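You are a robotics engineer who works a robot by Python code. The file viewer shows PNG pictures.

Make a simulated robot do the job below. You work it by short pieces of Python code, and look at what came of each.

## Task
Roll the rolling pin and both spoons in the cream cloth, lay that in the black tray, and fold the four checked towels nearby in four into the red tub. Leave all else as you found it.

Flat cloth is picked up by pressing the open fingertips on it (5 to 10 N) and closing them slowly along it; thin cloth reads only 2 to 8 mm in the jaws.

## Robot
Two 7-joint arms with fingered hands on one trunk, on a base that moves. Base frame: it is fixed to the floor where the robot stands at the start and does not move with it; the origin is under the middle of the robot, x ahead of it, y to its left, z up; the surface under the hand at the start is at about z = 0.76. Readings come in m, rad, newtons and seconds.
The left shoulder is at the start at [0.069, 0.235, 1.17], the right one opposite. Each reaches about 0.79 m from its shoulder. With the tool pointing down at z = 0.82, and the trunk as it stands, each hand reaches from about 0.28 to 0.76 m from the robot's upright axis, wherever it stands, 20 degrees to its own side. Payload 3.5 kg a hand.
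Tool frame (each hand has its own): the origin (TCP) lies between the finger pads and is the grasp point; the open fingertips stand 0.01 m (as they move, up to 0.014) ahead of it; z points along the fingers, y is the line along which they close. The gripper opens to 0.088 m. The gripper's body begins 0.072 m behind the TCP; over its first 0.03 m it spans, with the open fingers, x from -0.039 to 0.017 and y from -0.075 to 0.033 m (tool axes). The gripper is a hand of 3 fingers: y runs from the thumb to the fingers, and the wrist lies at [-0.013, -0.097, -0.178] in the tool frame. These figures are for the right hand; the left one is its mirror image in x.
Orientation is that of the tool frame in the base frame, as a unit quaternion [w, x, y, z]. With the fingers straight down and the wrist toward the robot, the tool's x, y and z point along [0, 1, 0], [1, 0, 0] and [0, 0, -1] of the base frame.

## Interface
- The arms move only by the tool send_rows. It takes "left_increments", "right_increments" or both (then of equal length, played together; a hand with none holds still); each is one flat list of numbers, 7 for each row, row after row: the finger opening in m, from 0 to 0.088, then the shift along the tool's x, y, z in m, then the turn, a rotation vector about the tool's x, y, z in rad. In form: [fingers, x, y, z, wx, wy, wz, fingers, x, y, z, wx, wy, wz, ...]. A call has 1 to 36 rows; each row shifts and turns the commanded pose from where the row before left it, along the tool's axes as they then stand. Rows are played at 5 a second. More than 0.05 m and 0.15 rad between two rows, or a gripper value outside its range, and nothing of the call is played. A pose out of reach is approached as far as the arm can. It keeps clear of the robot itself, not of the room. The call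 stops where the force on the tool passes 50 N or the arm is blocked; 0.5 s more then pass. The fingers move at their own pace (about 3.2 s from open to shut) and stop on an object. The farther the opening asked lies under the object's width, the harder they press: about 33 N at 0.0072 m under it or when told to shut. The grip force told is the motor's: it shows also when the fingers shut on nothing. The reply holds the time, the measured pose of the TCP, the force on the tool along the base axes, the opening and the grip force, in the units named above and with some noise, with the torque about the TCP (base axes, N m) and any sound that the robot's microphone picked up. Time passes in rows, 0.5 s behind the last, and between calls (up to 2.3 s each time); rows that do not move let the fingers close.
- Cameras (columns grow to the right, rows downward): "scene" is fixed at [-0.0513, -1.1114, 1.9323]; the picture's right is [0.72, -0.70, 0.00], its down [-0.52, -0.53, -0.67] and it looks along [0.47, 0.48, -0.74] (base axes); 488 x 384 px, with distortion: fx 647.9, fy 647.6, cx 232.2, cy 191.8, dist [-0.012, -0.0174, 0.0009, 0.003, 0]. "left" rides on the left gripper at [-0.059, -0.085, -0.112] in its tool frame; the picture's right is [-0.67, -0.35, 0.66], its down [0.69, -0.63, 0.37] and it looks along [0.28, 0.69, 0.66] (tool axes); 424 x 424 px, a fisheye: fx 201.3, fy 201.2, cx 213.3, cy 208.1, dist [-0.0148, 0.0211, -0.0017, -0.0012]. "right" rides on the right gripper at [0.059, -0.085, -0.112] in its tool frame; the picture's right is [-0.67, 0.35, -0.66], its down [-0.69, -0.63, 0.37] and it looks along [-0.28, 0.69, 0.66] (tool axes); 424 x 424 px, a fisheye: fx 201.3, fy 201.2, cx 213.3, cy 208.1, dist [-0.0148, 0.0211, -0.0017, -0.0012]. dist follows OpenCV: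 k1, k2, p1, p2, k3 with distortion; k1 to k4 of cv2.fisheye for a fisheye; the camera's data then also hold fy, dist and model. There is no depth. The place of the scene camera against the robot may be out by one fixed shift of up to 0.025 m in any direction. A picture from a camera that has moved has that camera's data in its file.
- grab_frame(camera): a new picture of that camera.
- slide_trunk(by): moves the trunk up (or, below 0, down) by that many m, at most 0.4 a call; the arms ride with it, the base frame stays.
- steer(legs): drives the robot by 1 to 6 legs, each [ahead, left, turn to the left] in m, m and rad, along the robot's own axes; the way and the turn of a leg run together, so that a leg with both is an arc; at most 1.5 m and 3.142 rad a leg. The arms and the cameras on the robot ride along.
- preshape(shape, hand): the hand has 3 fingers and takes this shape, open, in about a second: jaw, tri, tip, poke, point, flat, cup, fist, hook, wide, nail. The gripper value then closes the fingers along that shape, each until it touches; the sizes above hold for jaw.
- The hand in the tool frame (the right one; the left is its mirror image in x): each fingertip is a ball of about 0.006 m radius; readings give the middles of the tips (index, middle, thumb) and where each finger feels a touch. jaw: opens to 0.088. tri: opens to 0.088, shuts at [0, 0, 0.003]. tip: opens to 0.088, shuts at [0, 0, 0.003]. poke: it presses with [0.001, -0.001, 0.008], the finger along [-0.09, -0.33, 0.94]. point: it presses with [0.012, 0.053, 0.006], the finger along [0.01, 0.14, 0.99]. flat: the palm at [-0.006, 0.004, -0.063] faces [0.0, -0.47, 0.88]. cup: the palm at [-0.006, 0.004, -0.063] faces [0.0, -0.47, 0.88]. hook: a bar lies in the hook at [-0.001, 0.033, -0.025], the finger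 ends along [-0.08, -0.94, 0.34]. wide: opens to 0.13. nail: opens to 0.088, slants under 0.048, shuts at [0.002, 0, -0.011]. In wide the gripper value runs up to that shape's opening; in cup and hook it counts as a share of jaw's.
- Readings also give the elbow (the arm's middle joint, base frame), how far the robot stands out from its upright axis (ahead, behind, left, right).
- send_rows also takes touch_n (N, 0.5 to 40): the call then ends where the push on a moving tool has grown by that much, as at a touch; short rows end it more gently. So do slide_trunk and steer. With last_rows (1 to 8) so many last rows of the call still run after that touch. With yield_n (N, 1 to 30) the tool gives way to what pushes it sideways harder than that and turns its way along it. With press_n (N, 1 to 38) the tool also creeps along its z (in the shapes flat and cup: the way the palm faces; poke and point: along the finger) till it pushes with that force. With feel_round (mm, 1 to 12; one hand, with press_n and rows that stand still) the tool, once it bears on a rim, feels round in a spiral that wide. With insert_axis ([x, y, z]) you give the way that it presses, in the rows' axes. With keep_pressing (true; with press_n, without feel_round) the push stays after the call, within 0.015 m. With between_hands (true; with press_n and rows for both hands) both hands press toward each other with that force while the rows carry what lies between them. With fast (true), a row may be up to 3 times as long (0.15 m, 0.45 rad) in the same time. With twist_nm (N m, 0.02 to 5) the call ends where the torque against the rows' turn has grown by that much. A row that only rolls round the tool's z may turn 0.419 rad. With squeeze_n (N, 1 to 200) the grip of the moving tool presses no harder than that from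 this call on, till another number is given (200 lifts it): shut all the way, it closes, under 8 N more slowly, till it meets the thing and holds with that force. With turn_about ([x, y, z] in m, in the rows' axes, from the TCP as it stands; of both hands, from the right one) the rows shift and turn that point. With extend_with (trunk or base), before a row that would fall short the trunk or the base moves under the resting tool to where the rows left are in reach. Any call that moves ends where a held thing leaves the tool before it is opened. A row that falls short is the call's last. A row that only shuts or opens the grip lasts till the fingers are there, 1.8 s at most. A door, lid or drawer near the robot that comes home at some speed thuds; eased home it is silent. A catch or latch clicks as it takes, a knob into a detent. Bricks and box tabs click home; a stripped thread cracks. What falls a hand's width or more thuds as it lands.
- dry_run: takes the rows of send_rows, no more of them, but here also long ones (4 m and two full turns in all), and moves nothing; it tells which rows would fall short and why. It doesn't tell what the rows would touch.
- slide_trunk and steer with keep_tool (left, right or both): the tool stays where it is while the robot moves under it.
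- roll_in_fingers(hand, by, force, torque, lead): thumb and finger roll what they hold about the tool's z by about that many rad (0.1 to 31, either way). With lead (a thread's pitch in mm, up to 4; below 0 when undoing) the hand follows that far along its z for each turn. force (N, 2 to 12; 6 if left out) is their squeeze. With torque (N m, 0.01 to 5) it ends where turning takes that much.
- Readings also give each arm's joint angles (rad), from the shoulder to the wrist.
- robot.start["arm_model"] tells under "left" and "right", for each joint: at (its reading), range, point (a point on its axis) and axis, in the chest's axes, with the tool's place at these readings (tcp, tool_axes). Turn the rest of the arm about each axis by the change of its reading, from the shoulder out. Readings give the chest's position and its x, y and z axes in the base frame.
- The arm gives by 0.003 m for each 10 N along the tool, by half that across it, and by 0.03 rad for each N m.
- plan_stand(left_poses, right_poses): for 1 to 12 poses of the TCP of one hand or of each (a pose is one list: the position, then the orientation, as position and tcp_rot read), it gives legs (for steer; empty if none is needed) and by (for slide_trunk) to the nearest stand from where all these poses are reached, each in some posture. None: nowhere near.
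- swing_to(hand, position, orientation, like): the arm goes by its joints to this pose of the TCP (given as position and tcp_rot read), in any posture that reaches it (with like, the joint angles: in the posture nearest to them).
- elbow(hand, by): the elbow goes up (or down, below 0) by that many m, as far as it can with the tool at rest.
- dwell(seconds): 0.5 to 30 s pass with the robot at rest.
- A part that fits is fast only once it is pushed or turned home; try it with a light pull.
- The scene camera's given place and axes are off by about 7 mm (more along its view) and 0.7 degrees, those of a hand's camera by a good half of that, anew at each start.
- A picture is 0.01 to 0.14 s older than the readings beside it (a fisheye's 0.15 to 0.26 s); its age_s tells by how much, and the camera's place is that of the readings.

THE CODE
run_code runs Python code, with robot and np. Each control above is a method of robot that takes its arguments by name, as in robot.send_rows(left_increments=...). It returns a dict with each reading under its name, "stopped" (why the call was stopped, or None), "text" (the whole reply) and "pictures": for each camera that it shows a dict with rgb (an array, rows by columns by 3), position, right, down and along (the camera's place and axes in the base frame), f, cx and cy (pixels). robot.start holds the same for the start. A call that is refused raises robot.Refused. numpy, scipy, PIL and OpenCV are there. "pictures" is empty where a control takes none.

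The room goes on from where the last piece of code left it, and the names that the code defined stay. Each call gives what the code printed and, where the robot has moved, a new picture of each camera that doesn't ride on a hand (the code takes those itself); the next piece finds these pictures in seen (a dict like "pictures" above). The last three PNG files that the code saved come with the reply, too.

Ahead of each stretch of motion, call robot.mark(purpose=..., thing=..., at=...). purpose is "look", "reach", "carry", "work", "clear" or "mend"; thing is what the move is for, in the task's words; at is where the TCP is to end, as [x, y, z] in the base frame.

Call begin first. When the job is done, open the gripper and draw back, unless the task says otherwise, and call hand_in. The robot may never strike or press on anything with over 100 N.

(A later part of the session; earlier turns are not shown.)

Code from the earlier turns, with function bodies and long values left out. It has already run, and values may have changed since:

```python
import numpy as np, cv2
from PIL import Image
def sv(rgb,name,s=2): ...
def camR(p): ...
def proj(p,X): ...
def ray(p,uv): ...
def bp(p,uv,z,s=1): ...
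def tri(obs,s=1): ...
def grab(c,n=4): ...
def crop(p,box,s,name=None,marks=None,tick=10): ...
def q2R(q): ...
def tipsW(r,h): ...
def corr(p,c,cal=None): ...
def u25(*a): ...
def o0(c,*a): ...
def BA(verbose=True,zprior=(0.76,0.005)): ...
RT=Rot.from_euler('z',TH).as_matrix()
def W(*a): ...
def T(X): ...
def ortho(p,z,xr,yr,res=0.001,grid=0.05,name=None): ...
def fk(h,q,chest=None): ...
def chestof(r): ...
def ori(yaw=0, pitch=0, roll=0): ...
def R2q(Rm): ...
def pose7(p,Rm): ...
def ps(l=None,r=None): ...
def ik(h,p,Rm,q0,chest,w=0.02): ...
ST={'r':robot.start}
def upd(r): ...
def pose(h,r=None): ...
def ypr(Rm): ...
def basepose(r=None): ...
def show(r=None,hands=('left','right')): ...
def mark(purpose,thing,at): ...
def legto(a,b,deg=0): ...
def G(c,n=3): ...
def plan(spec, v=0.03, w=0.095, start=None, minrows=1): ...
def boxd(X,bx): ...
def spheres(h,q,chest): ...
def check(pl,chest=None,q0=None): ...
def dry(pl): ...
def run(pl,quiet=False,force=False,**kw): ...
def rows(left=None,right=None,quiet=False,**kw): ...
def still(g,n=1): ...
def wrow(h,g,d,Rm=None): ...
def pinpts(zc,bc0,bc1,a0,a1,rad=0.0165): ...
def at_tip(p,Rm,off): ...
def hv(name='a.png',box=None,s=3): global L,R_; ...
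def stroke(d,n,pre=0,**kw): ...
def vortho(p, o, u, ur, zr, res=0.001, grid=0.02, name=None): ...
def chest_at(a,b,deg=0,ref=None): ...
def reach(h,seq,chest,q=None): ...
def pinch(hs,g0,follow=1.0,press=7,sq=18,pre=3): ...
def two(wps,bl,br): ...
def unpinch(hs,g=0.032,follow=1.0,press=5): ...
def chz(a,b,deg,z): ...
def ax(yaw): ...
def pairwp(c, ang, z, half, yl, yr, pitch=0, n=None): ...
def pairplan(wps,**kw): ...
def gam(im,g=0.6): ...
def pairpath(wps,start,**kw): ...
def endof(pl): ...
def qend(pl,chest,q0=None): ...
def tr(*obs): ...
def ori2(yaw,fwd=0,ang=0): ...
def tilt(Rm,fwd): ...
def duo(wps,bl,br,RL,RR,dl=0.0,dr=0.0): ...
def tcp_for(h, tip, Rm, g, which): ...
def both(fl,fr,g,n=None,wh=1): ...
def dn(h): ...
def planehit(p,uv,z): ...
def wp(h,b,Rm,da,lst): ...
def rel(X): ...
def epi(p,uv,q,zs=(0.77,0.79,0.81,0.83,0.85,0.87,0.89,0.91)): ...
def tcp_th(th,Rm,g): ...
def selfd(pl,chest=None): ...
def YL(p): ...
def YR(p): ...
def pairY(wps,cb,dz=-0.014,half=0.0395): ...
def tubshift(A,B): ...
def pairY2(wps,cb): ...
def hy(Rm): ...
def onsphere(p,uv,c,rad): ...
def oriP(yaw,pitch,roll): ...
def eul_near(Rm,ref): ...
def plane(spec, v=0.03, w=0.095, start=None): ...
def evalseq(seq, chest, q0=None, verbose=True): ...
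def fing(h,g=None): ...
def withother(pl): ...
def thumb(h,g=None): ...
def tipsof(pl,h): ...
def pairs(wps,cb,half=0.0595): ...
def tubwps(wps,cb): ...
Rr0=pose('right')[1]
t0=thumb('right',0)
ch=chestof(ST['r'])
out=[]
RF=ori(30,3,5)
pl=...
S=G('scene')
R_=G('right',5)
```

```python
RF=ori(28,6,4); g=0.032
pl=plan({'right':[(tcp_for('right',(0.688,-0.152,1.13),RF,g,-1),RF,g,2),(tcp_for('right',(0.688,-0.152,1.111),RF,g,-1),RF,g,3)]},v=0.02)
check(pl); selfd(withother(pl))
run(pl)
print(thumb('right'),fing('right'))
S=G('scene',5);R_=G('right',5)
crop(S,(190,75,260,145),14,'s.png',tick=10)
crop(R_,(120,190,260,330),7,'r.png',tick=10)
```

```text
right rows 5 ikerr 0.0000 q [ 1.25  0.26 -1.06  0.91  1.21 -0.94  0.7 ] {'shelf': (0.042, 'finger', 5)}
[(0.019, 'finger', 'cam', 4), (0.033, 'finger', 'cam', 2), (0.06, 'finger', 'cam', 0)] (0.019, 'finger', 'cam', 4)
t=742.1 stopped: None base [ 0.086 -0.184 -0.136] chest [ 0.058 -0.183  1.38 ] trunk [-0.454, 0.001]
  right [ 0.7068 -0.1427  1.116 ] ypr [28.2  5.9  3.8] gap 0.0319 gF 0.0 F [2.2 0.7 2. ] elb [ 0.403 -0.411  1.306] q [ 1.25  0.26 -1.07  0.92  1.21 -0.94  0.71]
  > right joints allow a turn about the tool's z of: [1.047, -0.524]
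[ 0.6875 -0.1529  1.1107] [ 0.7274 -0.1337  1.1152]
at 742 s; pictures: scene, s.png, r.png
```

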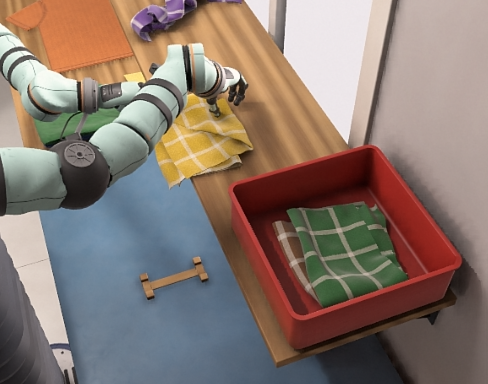

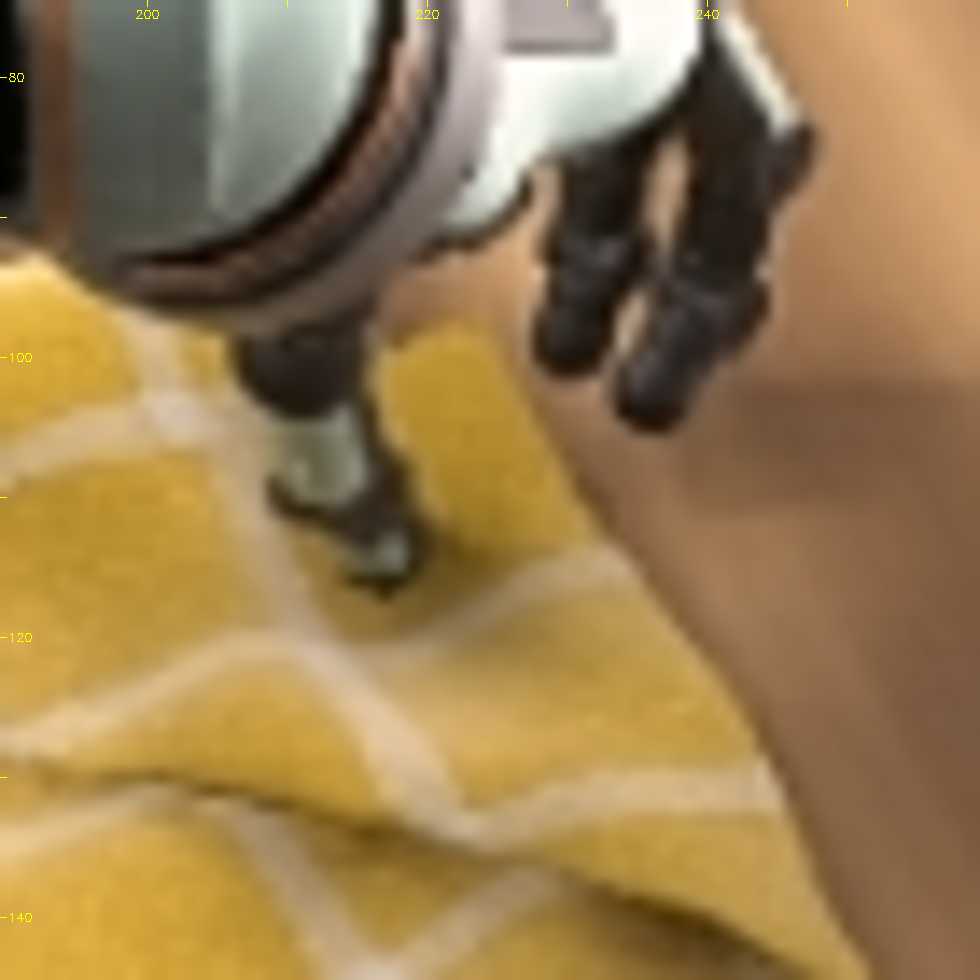

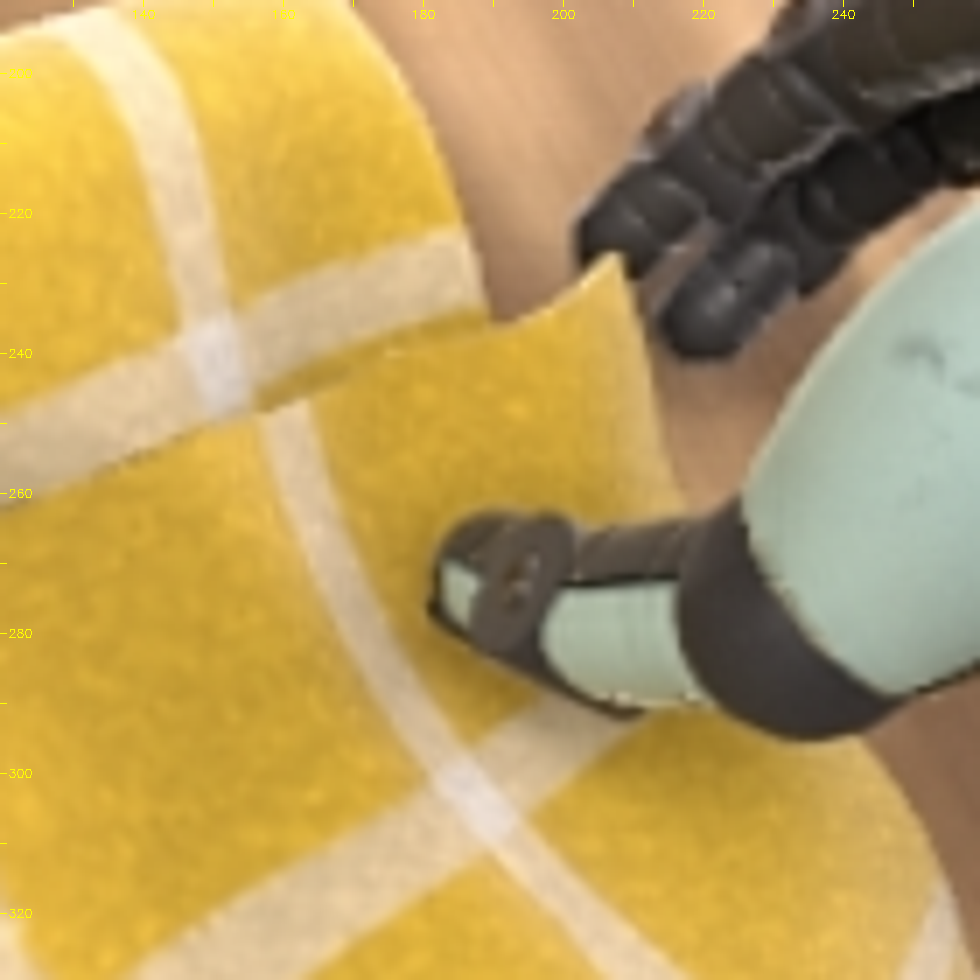

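```python
C=tr((R_,(207.5,226)),(S,(224,97.5))); 
print(np.round(planehit(R_,(189,234),1.112),3),np.round(planehit(R_,(189,234),1.118),3))
pl=plan({'right':[(tcp_for('right',(0.689,-0.152,1.113),RF,0.021,-1),RF,0.021,2),(tcp_for('right',(0.694,-0.149,1.120),RF,0.011,-1),RF,0.011,2),(tcp_for('right',(0.697,-0.147,1.126),RF,0,-1),RF,0,2),(None,None,0,2)]},v=0.02)
tipsof(pl,'right')
```

```text
[ 0.7112 -0.1307  1.1249] [array([-0.7,  1. ]), array([ 0.2, -0.4])]
[ 0.705 -0.128  1.112] [ 0.699 -0.129  1.118]
right 0 thumb [ 0.688 -0.153  1.111] idx [ 0.724 -0.128  1.116] mid [ 0.731 -0.14   1.115]
right 1 thumb [ 0.688 -0.153  1.112] idx [ 0.72  -0.13   1.116] mid [ 0.726 -0.142  1.115]
right 2 thumb [ 0.689 -0.152  1.113] idx [ 0.716 -0.132  1.117] mid [ 0.723 -0.144  1.116]
right 3 thumb [ 0.691 -0.151  1.116] idx [ 0.714 -0.133  1.119] mid [ 0.721 -0.145  1.118]
right 4 thumb [ 0.694 -0.149  1.12 ] idx [ 0.712 -0.134  1.123] mid [ 0.719 -0.146  1.122]
right 5 thumb [ 0.695 -0.148  1.124] idx [ 0.709 -0.135  1.126] mid [ 0.715 -0.148  1.125]
right 6 thumb [ 0.697 -0.147  1.126] idx [ 0.706 -0.137  1.128] mid [ 0.712 -0.149  1.127]
right 7 thumb [ 0.697 -0.147  1.126] idx [ 0.706 -0.137  1.128] mid [ 0.712 -0.149  1.127]
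right 8 thumb [ 0.697 -0.147  1.126] idx [ 0.706 -0.137  1.128] mid [ 0.712 -0.149  1.127]
at 742 s; pictures: none, as the robot has not moved
```

```python
pl=plan({'right':[(tcp_for('right',(0.688,-0.153,1.111),RF,0.014,-1),RF,0.014,4),(tcp_for('right',(0.691,-0.151,1.118),RF,0.010,-1),RF,0.010,1),(tcp_for('right',(0.693,-0.149,1.125),RF,0,-1),RF,0,2),(None,None,0,2)]},v=0.02)
run(pl,squeeze_n=18)
S=G('scene',5);R_=G('right',5)
crop(S,(190,75,260,145),14,'s.png',tick=10)
crop(R_,(120,190,260,330),7,'r.png',tick=10)
```

```text
t=745.1 stopped: None base [ 0.086 -0.184 -0.136] chest [ 0.058 -0.183  1.38 ] trunk [-0.454, 0.001]
  right [ 0.6982 -0.1468  1.1277] ypr [27.7  6.   3.7] gap 0.0035 gF 17.9 F [ 1.6  1.4 -1.6] elb [ 0.403 -0.426  1.308] q [ 1.24  0.32 -1.07  1.03  1.19 -1.    0.8 ]
  > left_mean force: [-0.03, 1.97, 2.01]
  > right_mean force: [1.98, 0.6, -1.55]
  > right joints allow a turn about the tool's z of: [1.222, -0.698]
at 745 s; pictures: scene, s.png, r.png
```

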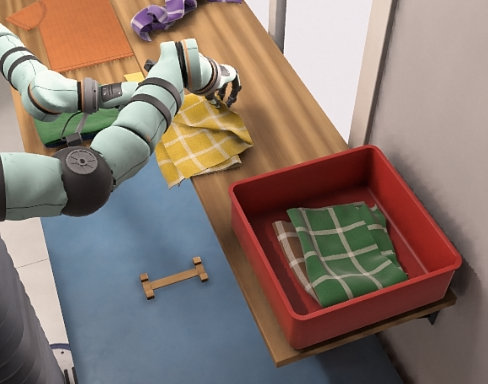

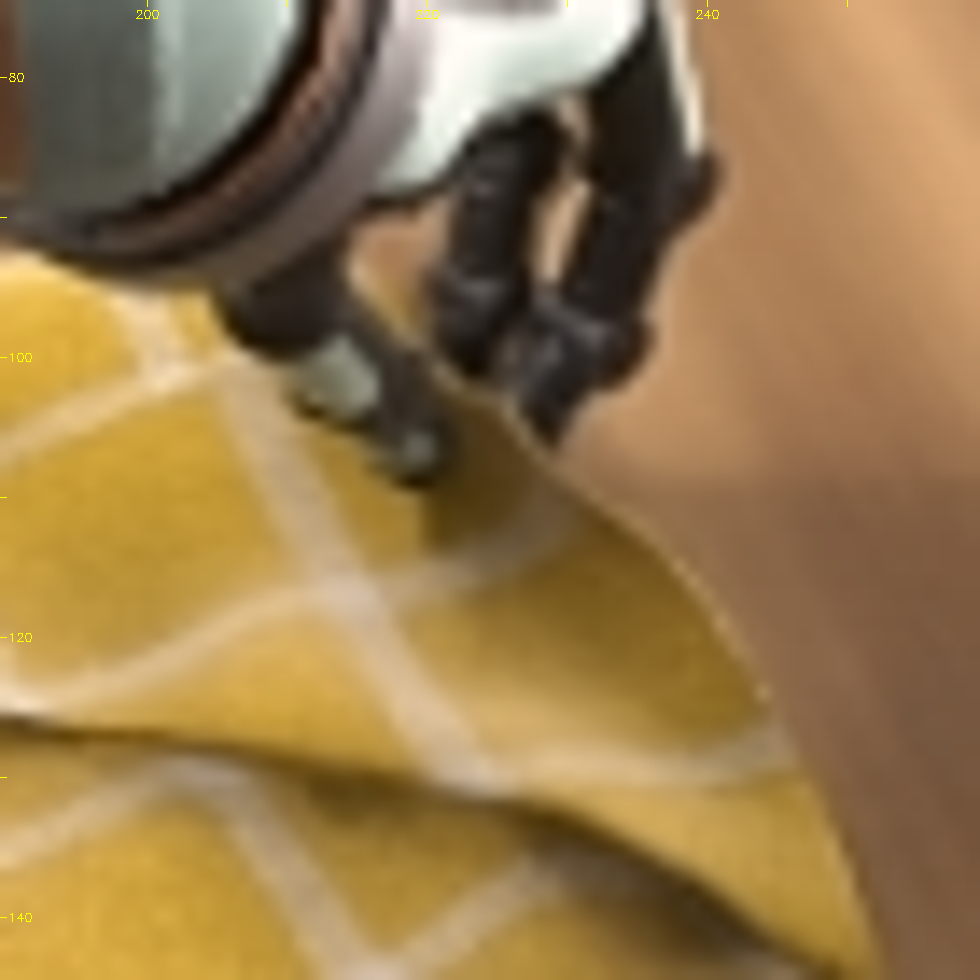

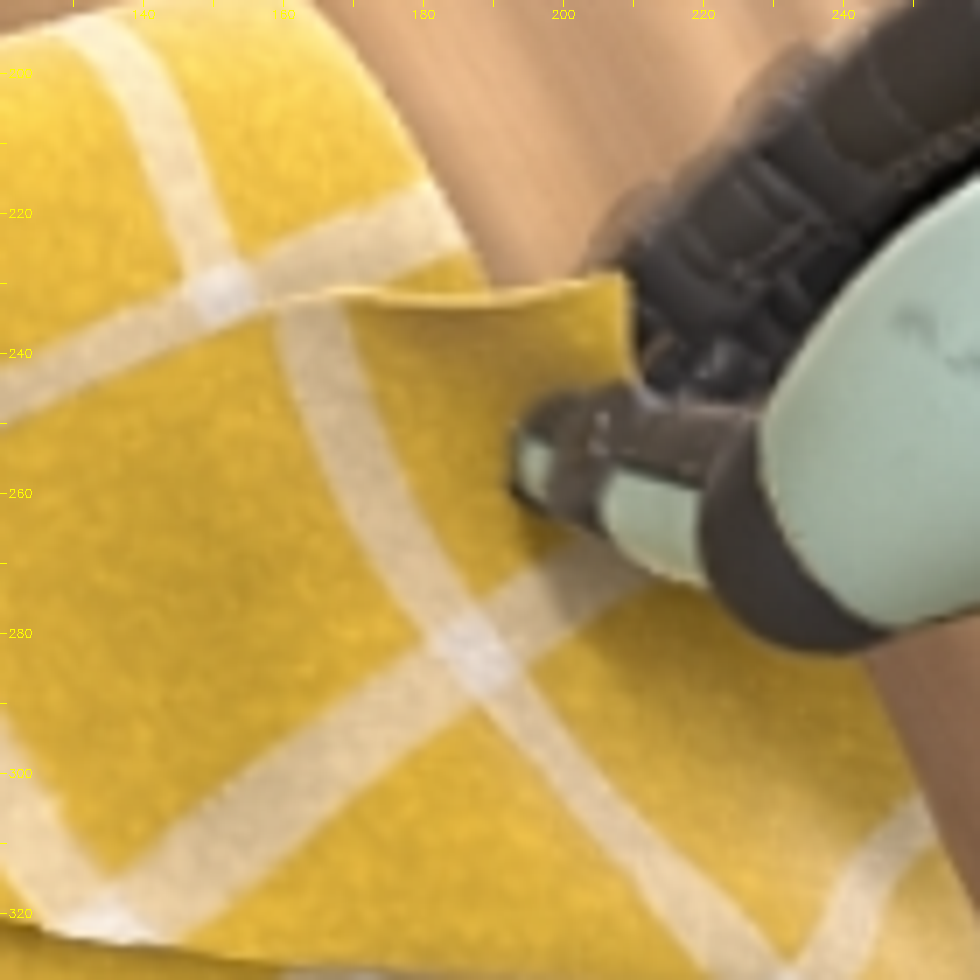

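```python
pl=plan({'right':[((0.688,-0.158,1.155),ori(30,6,3),0),((0.655,-0.198,1.178),ori(32,10,0),0),((0.615,-0.225,1.155),ori(30,20,-4),0),((0.586,-0.228,1.122),ori(26,30,-8),0,3)]},v=0.018)
check(pl); selfd(withother(pl))
mark('mend','yellow checked towel: slipped corner folded back',(0.586,-0.228,1.12))
run(pl)
S=G('scene');L=G('left');R_=G('right')
crop(S,(130,30,300,190),6,'s.png',tick=20)
Image.fromarray(np.hstack([crop(L,(120,80,424,384),2.8,tick=20),crop(R_,(0,80,304,384),2.8,tick=20)])).save('lr.png')
Image.fromarray(np.hstack([ortho(p,1.11,(0.53,0.76),(-0.31,-0.05),0.0004,grid=0.025) for p in (S,R_)])).save('o.png')
```

```text
right rows 11 ikerr 0.0000 q [ 0.69  0.62 -0.97  1.95  0.27 -1.21  1.32] {}
[(0.024, 'finger', 'cam', 0), (0.044, 'cam', 'cam', 10), (0.051, 'hand', 'cam', 2)] (0.044, 'cam', 'cam', 10)
t=748.2 stopped: None base [ 0.086 -0.184 -0.136] chest [ 0.058 -0.184  1.379] trunk [-0.454, 0.001]
  right [ 0.5855 -0.2293  1.1212] ypr [25.9 30.2 -7.6] gap 0.0016 gF 17.7 F [-0.4  2.1  0. ] elb [ 0.316 -0.562  1.215] q [ 0.75  0.66 -1.04  1.96  0.27 -1.22  1.4 ]
  > right joints allow a turn about the tool's z of: [1.222, -3.316]
at 748 s; pictures: scene, s.png, lr.png, o.png
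```

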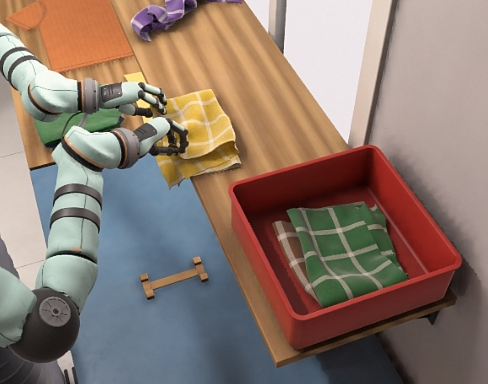

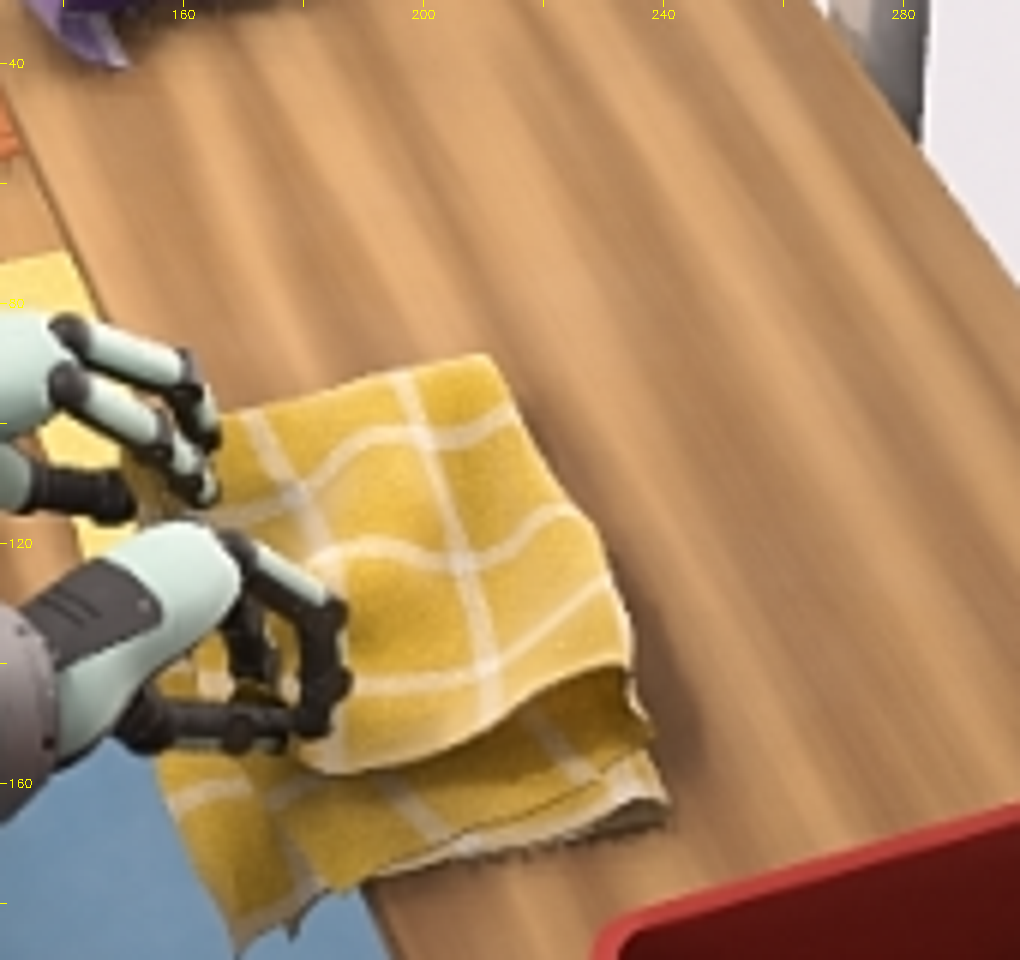

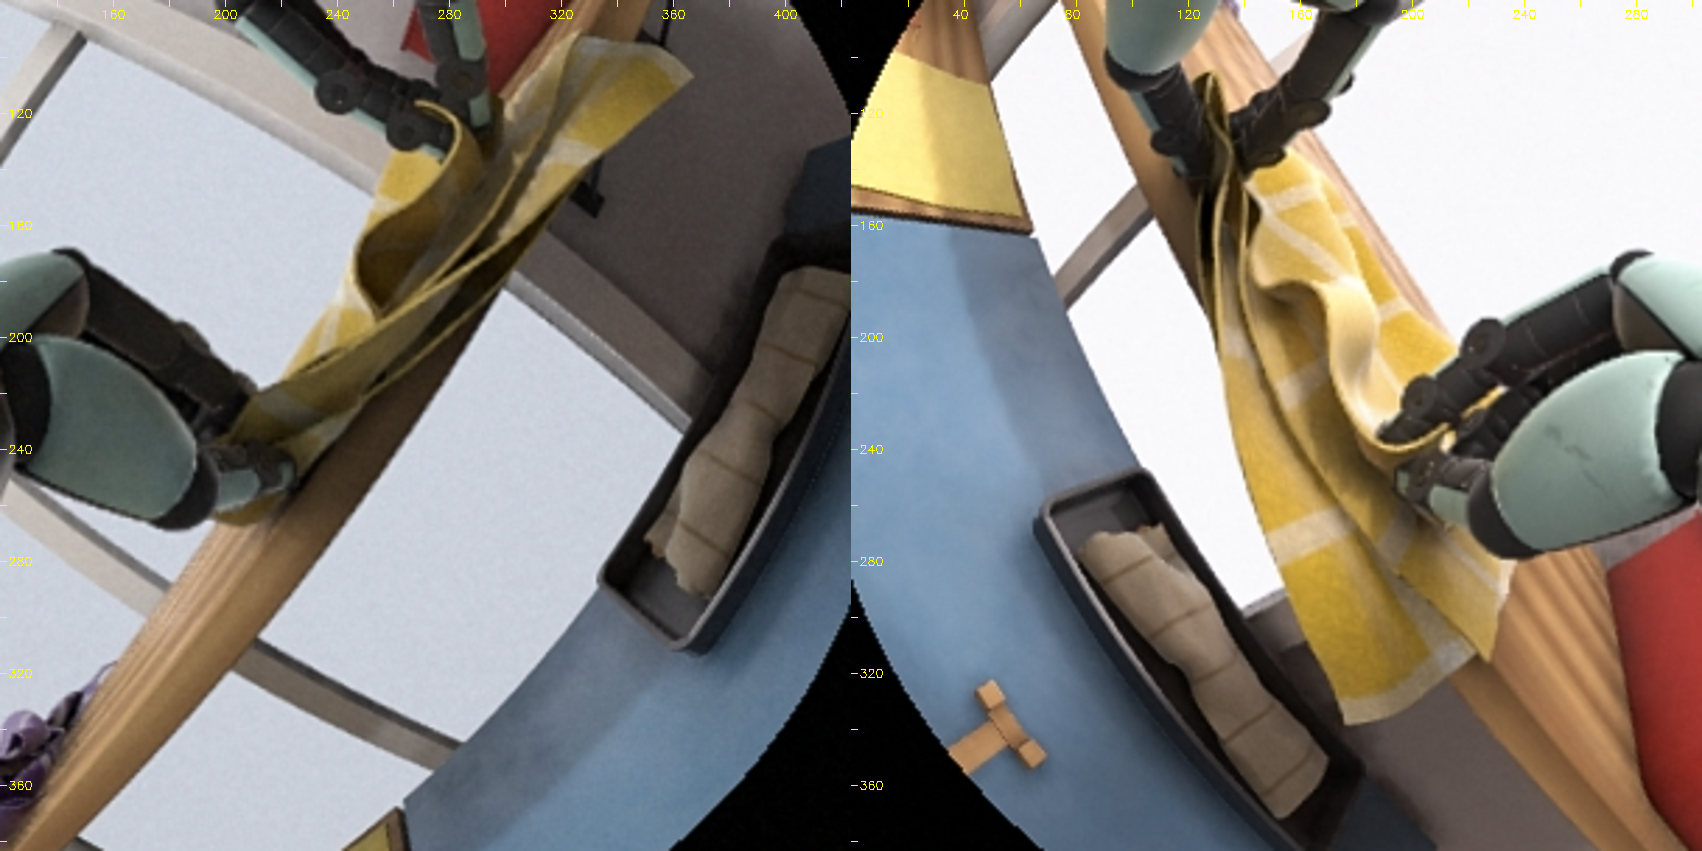

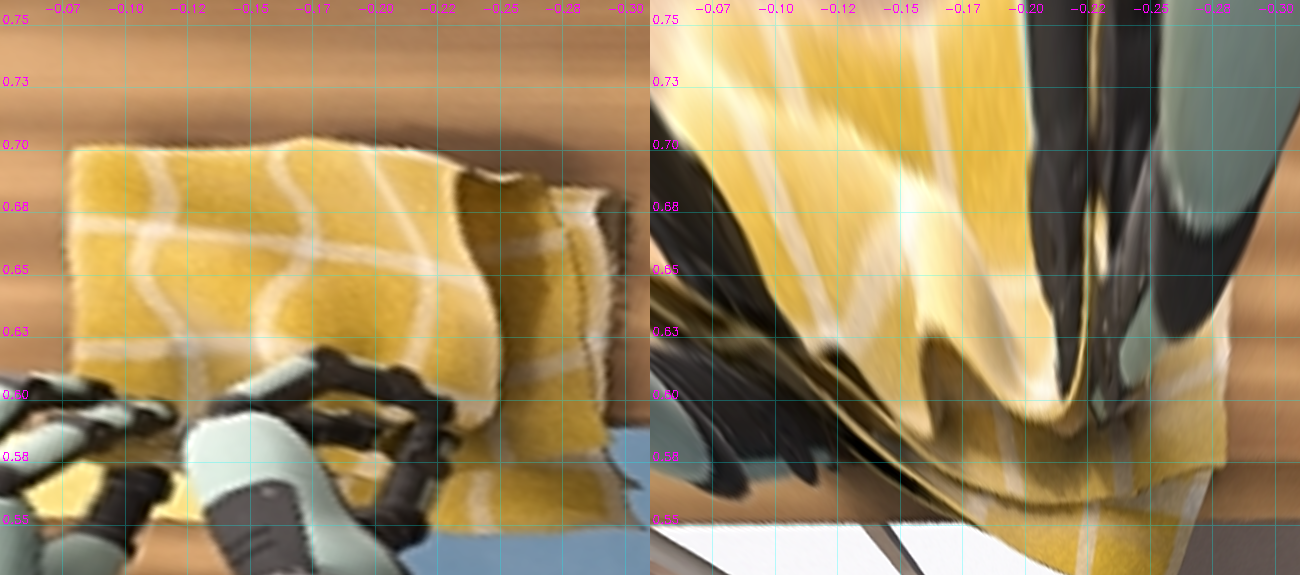

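```python
Rr0=ori(24,32,-8)
f0=np.array([0.584,-0.252,1.117])+Rr0@[-0.002,0.0062,0.003]
pl=plan({'right':[((0.584,-0.252,1.117),Rr0,0,3),(tcp_for('right',f0+[0,0,0.002],Rr0,0.033,1),Rr0,0.033,6),(tcp_for('right',f0+[0,0,0.004],ori(20,40,-4),0.066,1),ori(20,40,-4),0.066,6),(tcp_for('right',f0+[0.002,0,0.008],ori(18,48,0),0.084,1),ori(18,48,0),0.084,4)]},v=0.018)
check(pl); selfd(withother(pl))
run(pl)
print(thumb('right'),fing('right'))
S=G('scene');L=G('left');R_=G('right')
crop(S,(130,60,280,200),7,'s.png',tick=20)
Image.fromarray(np.hstack([crop(L,(160,60,404,304),3.5,tick=20),crop(R_,(60,80,304,324),3.5,tick=20)])).save('lr.png')
ortho(S,1.108,(0.53,0.76),(-0.33,-0.05),0.0004,grid=0.025,name='o.png')
```

```text
right rows 19 ikerr 0.0000 q [ 0.44  0.69 -1.02  1.96 -0.49 -0.97  1.78] {'shelf': (0.043, 'finger', 19)}
[(0.034, 'cam', 'cam', 0), (0.042, 'cam', 'cam', 2), (0.047, 'cam', 'cam', 4)] (0.058, 'cam', 'cam', 18)
t=752.5 stopped: None base [ 0.086 -0.184 -0.136] chest [ 0.057 -0.184  1.378] trunk [-0.454, 0.001]
  right [ 0.5595 -0.26    1.0924] ypr [18.  47.7 -0.2] gap 0.0794 gF 0.1 F [-1.3  1.1  1.6] elb [ 0.237 -0.583  1.162] q [ 0.43  0.67 -1.    1.97 -0.47 -0.97  1.73]
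  > right joints allow a turn about the tool's z of: [1.222, -3.665]
[ 0.5308 -0.2693  1.0547] [ 0.5931 -0.2512  1.126 ]
at 752 s; pictures: scene, s.png, lr.png, o.png
```

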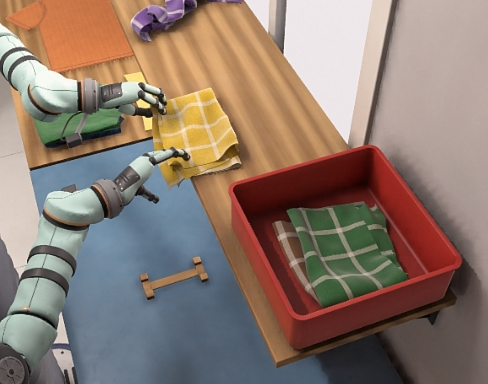

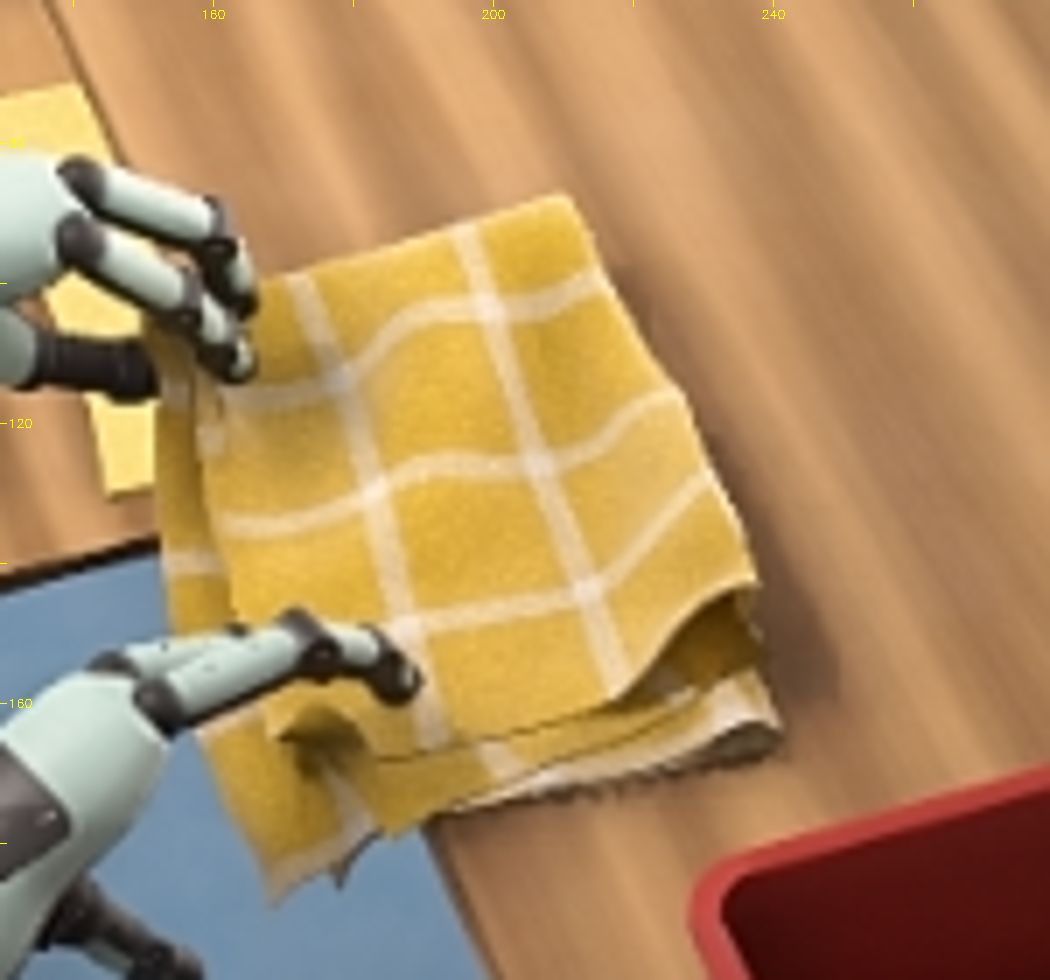

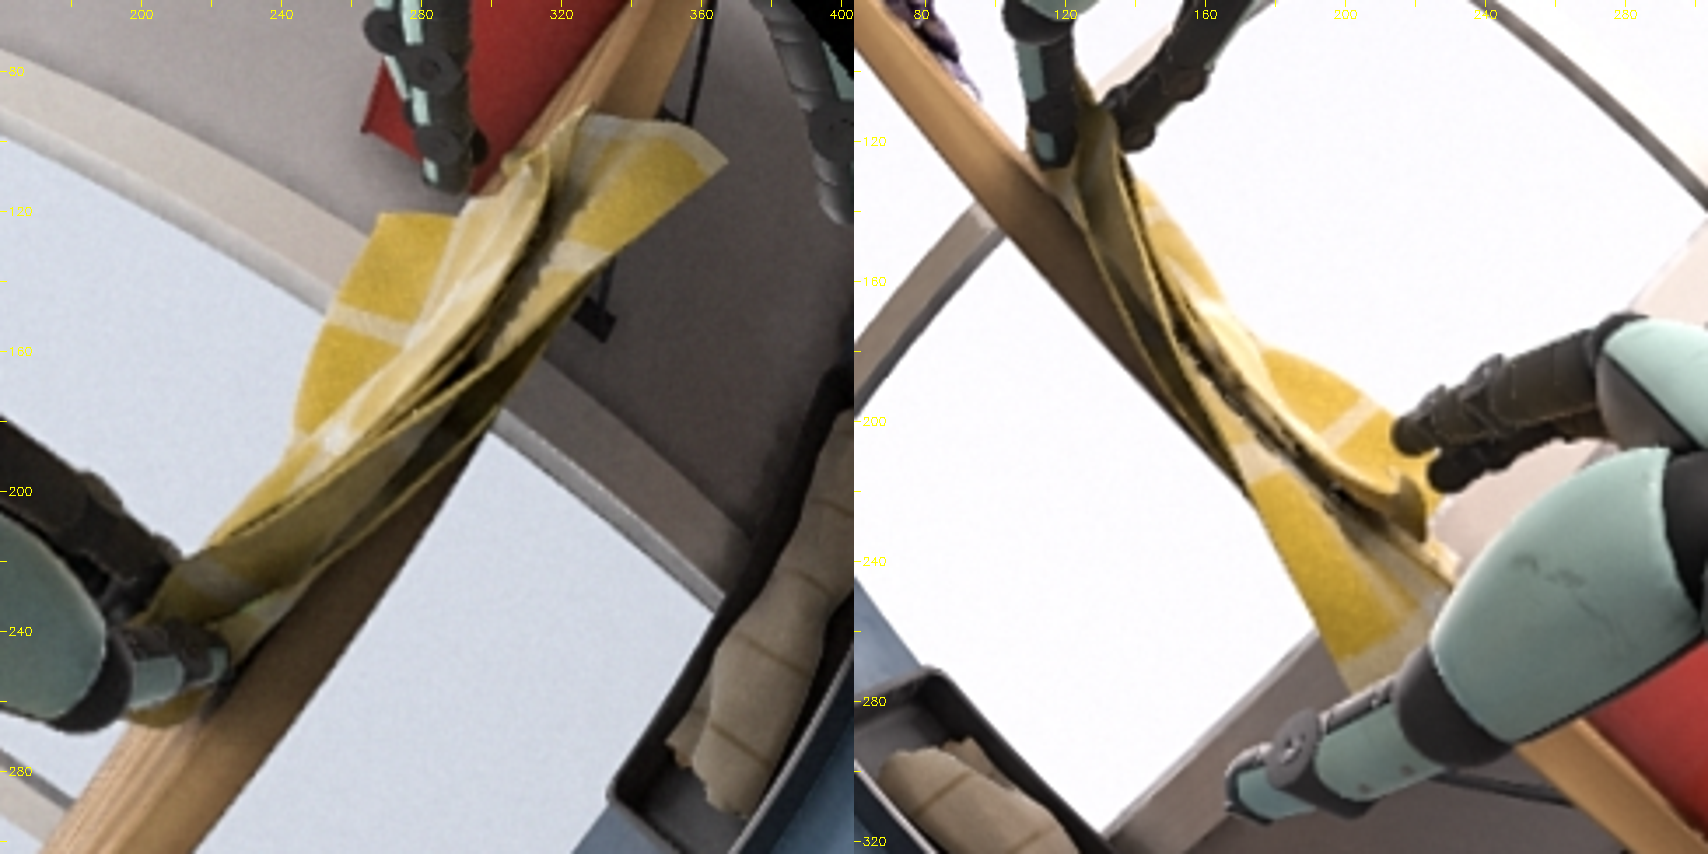

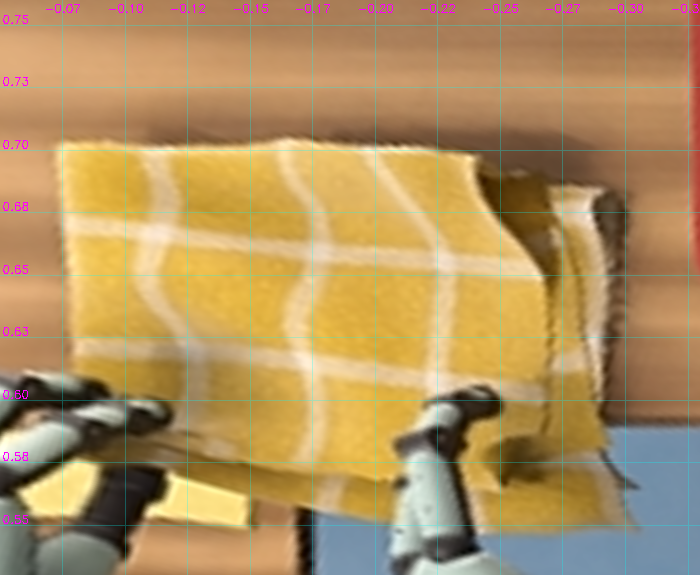

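```python
PR=ori(17,47,0)
RP=[((0.550,-0.248,1.050),0.082,2),((0.574,-0.241,1.058),0.070,3),((0.578,-0.239,1.088),0.043,5),((0.581,-0.238,1.107),0.021,4),((0.584,-0.238,1.114),0.0,4),((0.584,-0.238,1.114),0.0,2)]
pl=plan({'right':[(tcp_for('right',t,PR,g,-1),PR,g,n) for t,g,n in RP]},v=0.03)
selfd(withother(pl))
mark('reach','yellow checked towel, folded: open edge',(0.586,-0.237,1.12))
run(pl,squeeze_n=22)
S=G('scene');L=G('left');R_=G('right')
crop(S,(130,60,280,200),7,'s.png',tick=20)
Image.fromarray(np.hstack([crop(L,(160,60,404,304),3.5,tick=20),crop(R_,(60,80,304,324),3.5,tick=20)])).save('lr.png')
```

```text
[(0.023, 'cam', 'cam', 10), (0.024, 'cam', 'cam', 8), (0.024, 'cam', 'cam', 12)] (0.027, 'cam', 'cam', 20)
t=757.7 stopped: None base [ 0.086 -0.184 -0.136] chest [ 0.057 -0.184  1.379] trunk [-0.454, 0.001]
  right [ 0.5865 -0.2374  1.1214] ypr [17.  47.3  0.3] gap 0.0 gF 21.9 F [ 2.3  1.6 -1.5] elb [ 0.268 -0.562  1.169] q [ 0.53  0.61 -0.98  1.93 -0.32 -1.02  1.65]
  > left_mean force: [-0.7, 2.46, 0.98]
  > right_mean force: [2.65, 0.57, -1.48]
  > right joints allow a turn about the tool's z of: [1.222, -3.491]
at 758 s; pictures: scene, s.png, lr.png
```

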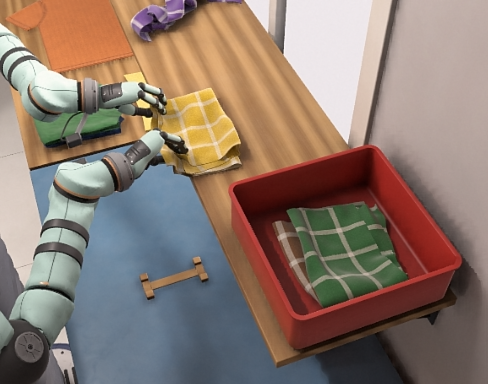

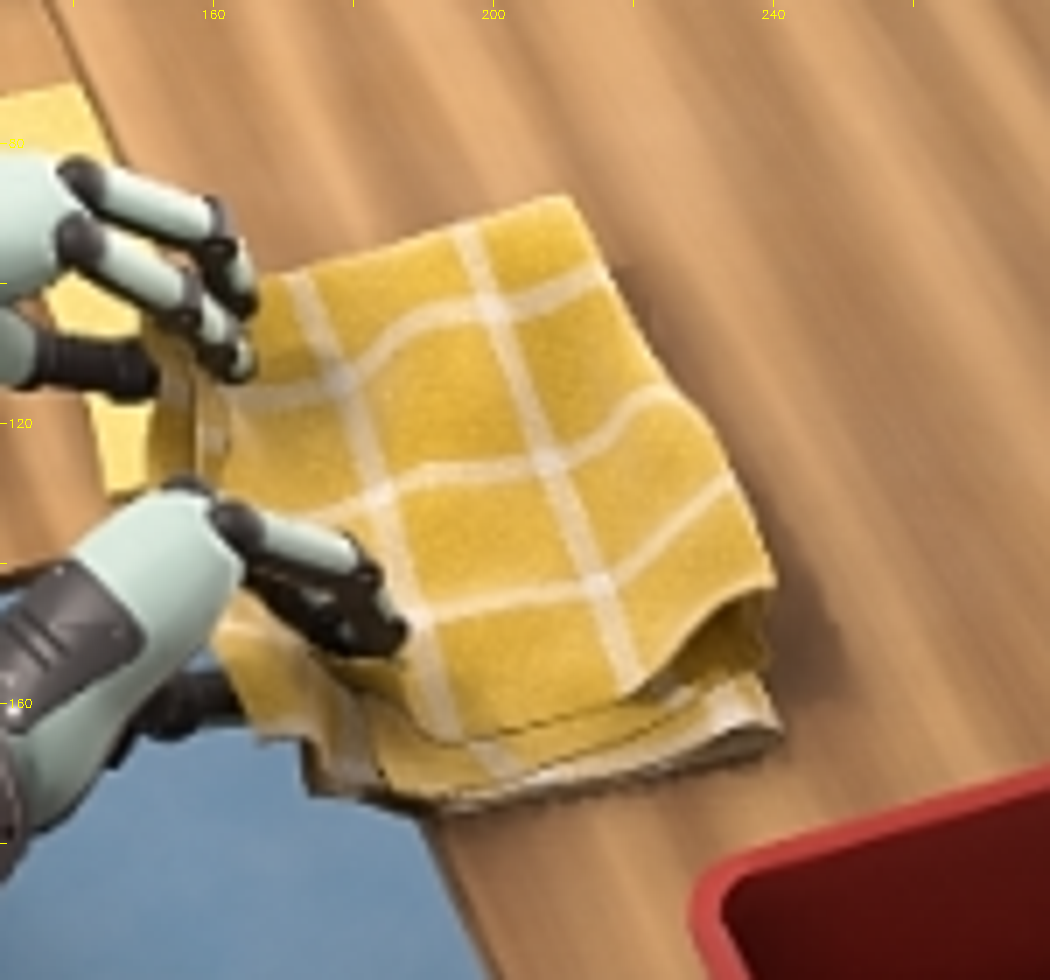

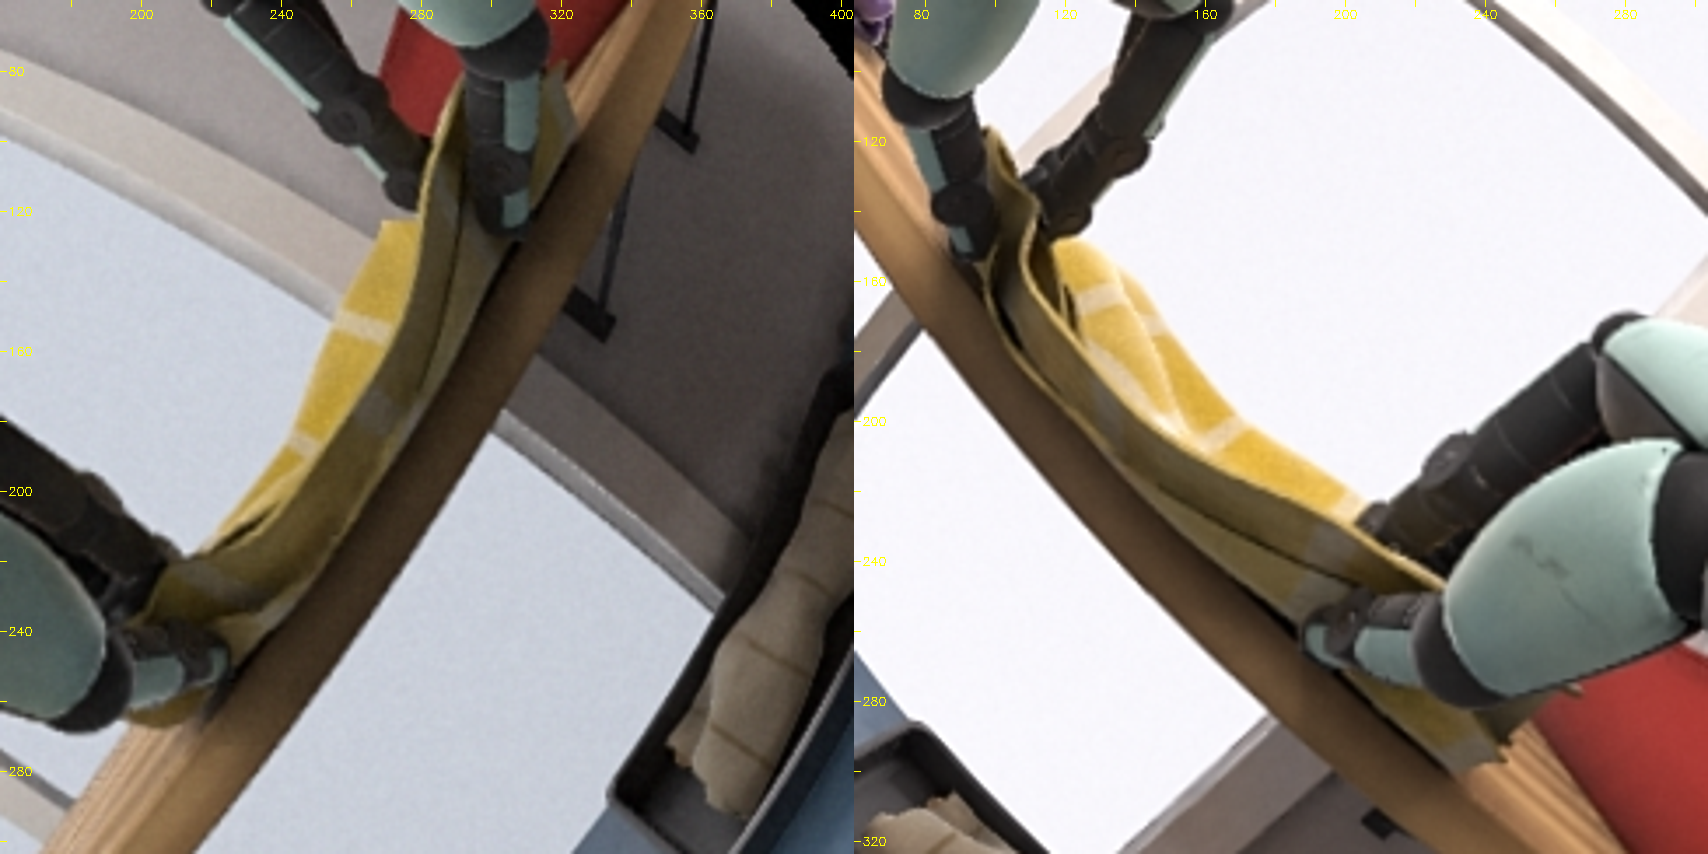

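```python
cb=-0.178
pl=tubwps([(0.61,1.16,35),(0.64,1.22,23),(0.655,1.29,15),(0.655,1.355,14)],cb)
check(pl); selfd(pl)
mark('carry','yellow checked towel, folded, into the red tub',(0.783,-0.52,1.168))
run(pl)
S=G('scene');L=G('left');R_=G('right')
crop(S,(130,0,300,170),6,'s.png',tick=20)
Image.fromarray(np.hstack([crop(L,(120,80,424,384),2.8,tick=20),crop(R_,(0,80,304,384),2.8,tick=20)])).save('lr.png')
```

```text
left rows 13 ikerr 0.0000 q [ 1.33  0.63 -0.72  1.63  1.33 -1.8   1.29] {}
right rows 13 ikerr 0.0000 q [ 1.3   0.54 -0.63  1.61  1.29 -1.87  1.27] {}
[(0.008, 'cam', 'cam', 4), (0.008, 'cam', 'cam', 6), (0.008, 'cam', 'cam', 10)] (0.008, 'cam', 'cam', 12)
t=761.4 stopped: None base [ 0.086 -0.184 -0.136] chest [ 0.059 -0.184  1.379] trunk [-0.454, 0.001]
  left [ 0.6543 -0.118   1.354 ] ypr [-16.6  13.6   3.8] gap 0.0019 gF 19.9 F [-2.2  2.5  0.2] elb [0.402 0.144 1.368] q [ 1.31  0.63 -0.69  1.66  1.34 -1.82  1.3 ]
  right [ 0.6551 -0.2374  1.3549] ypr [16.4 13.5 -3.7] gap 0.0 gF 22.7 F [ 1.6  0.7 -1.6] elb [ 0.406 -0.486  1.348] q [ 1.28  0.51 -0.59  1.62  1.28 -1.92  1.27]
  > left joints allow a turn about the tool's z of: [1.92, -1.222]
  > right joints allow a turn about the tool's z of: [1.047, -1.92]
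at 761 s; pictures: scene, s.png, lr.png
```

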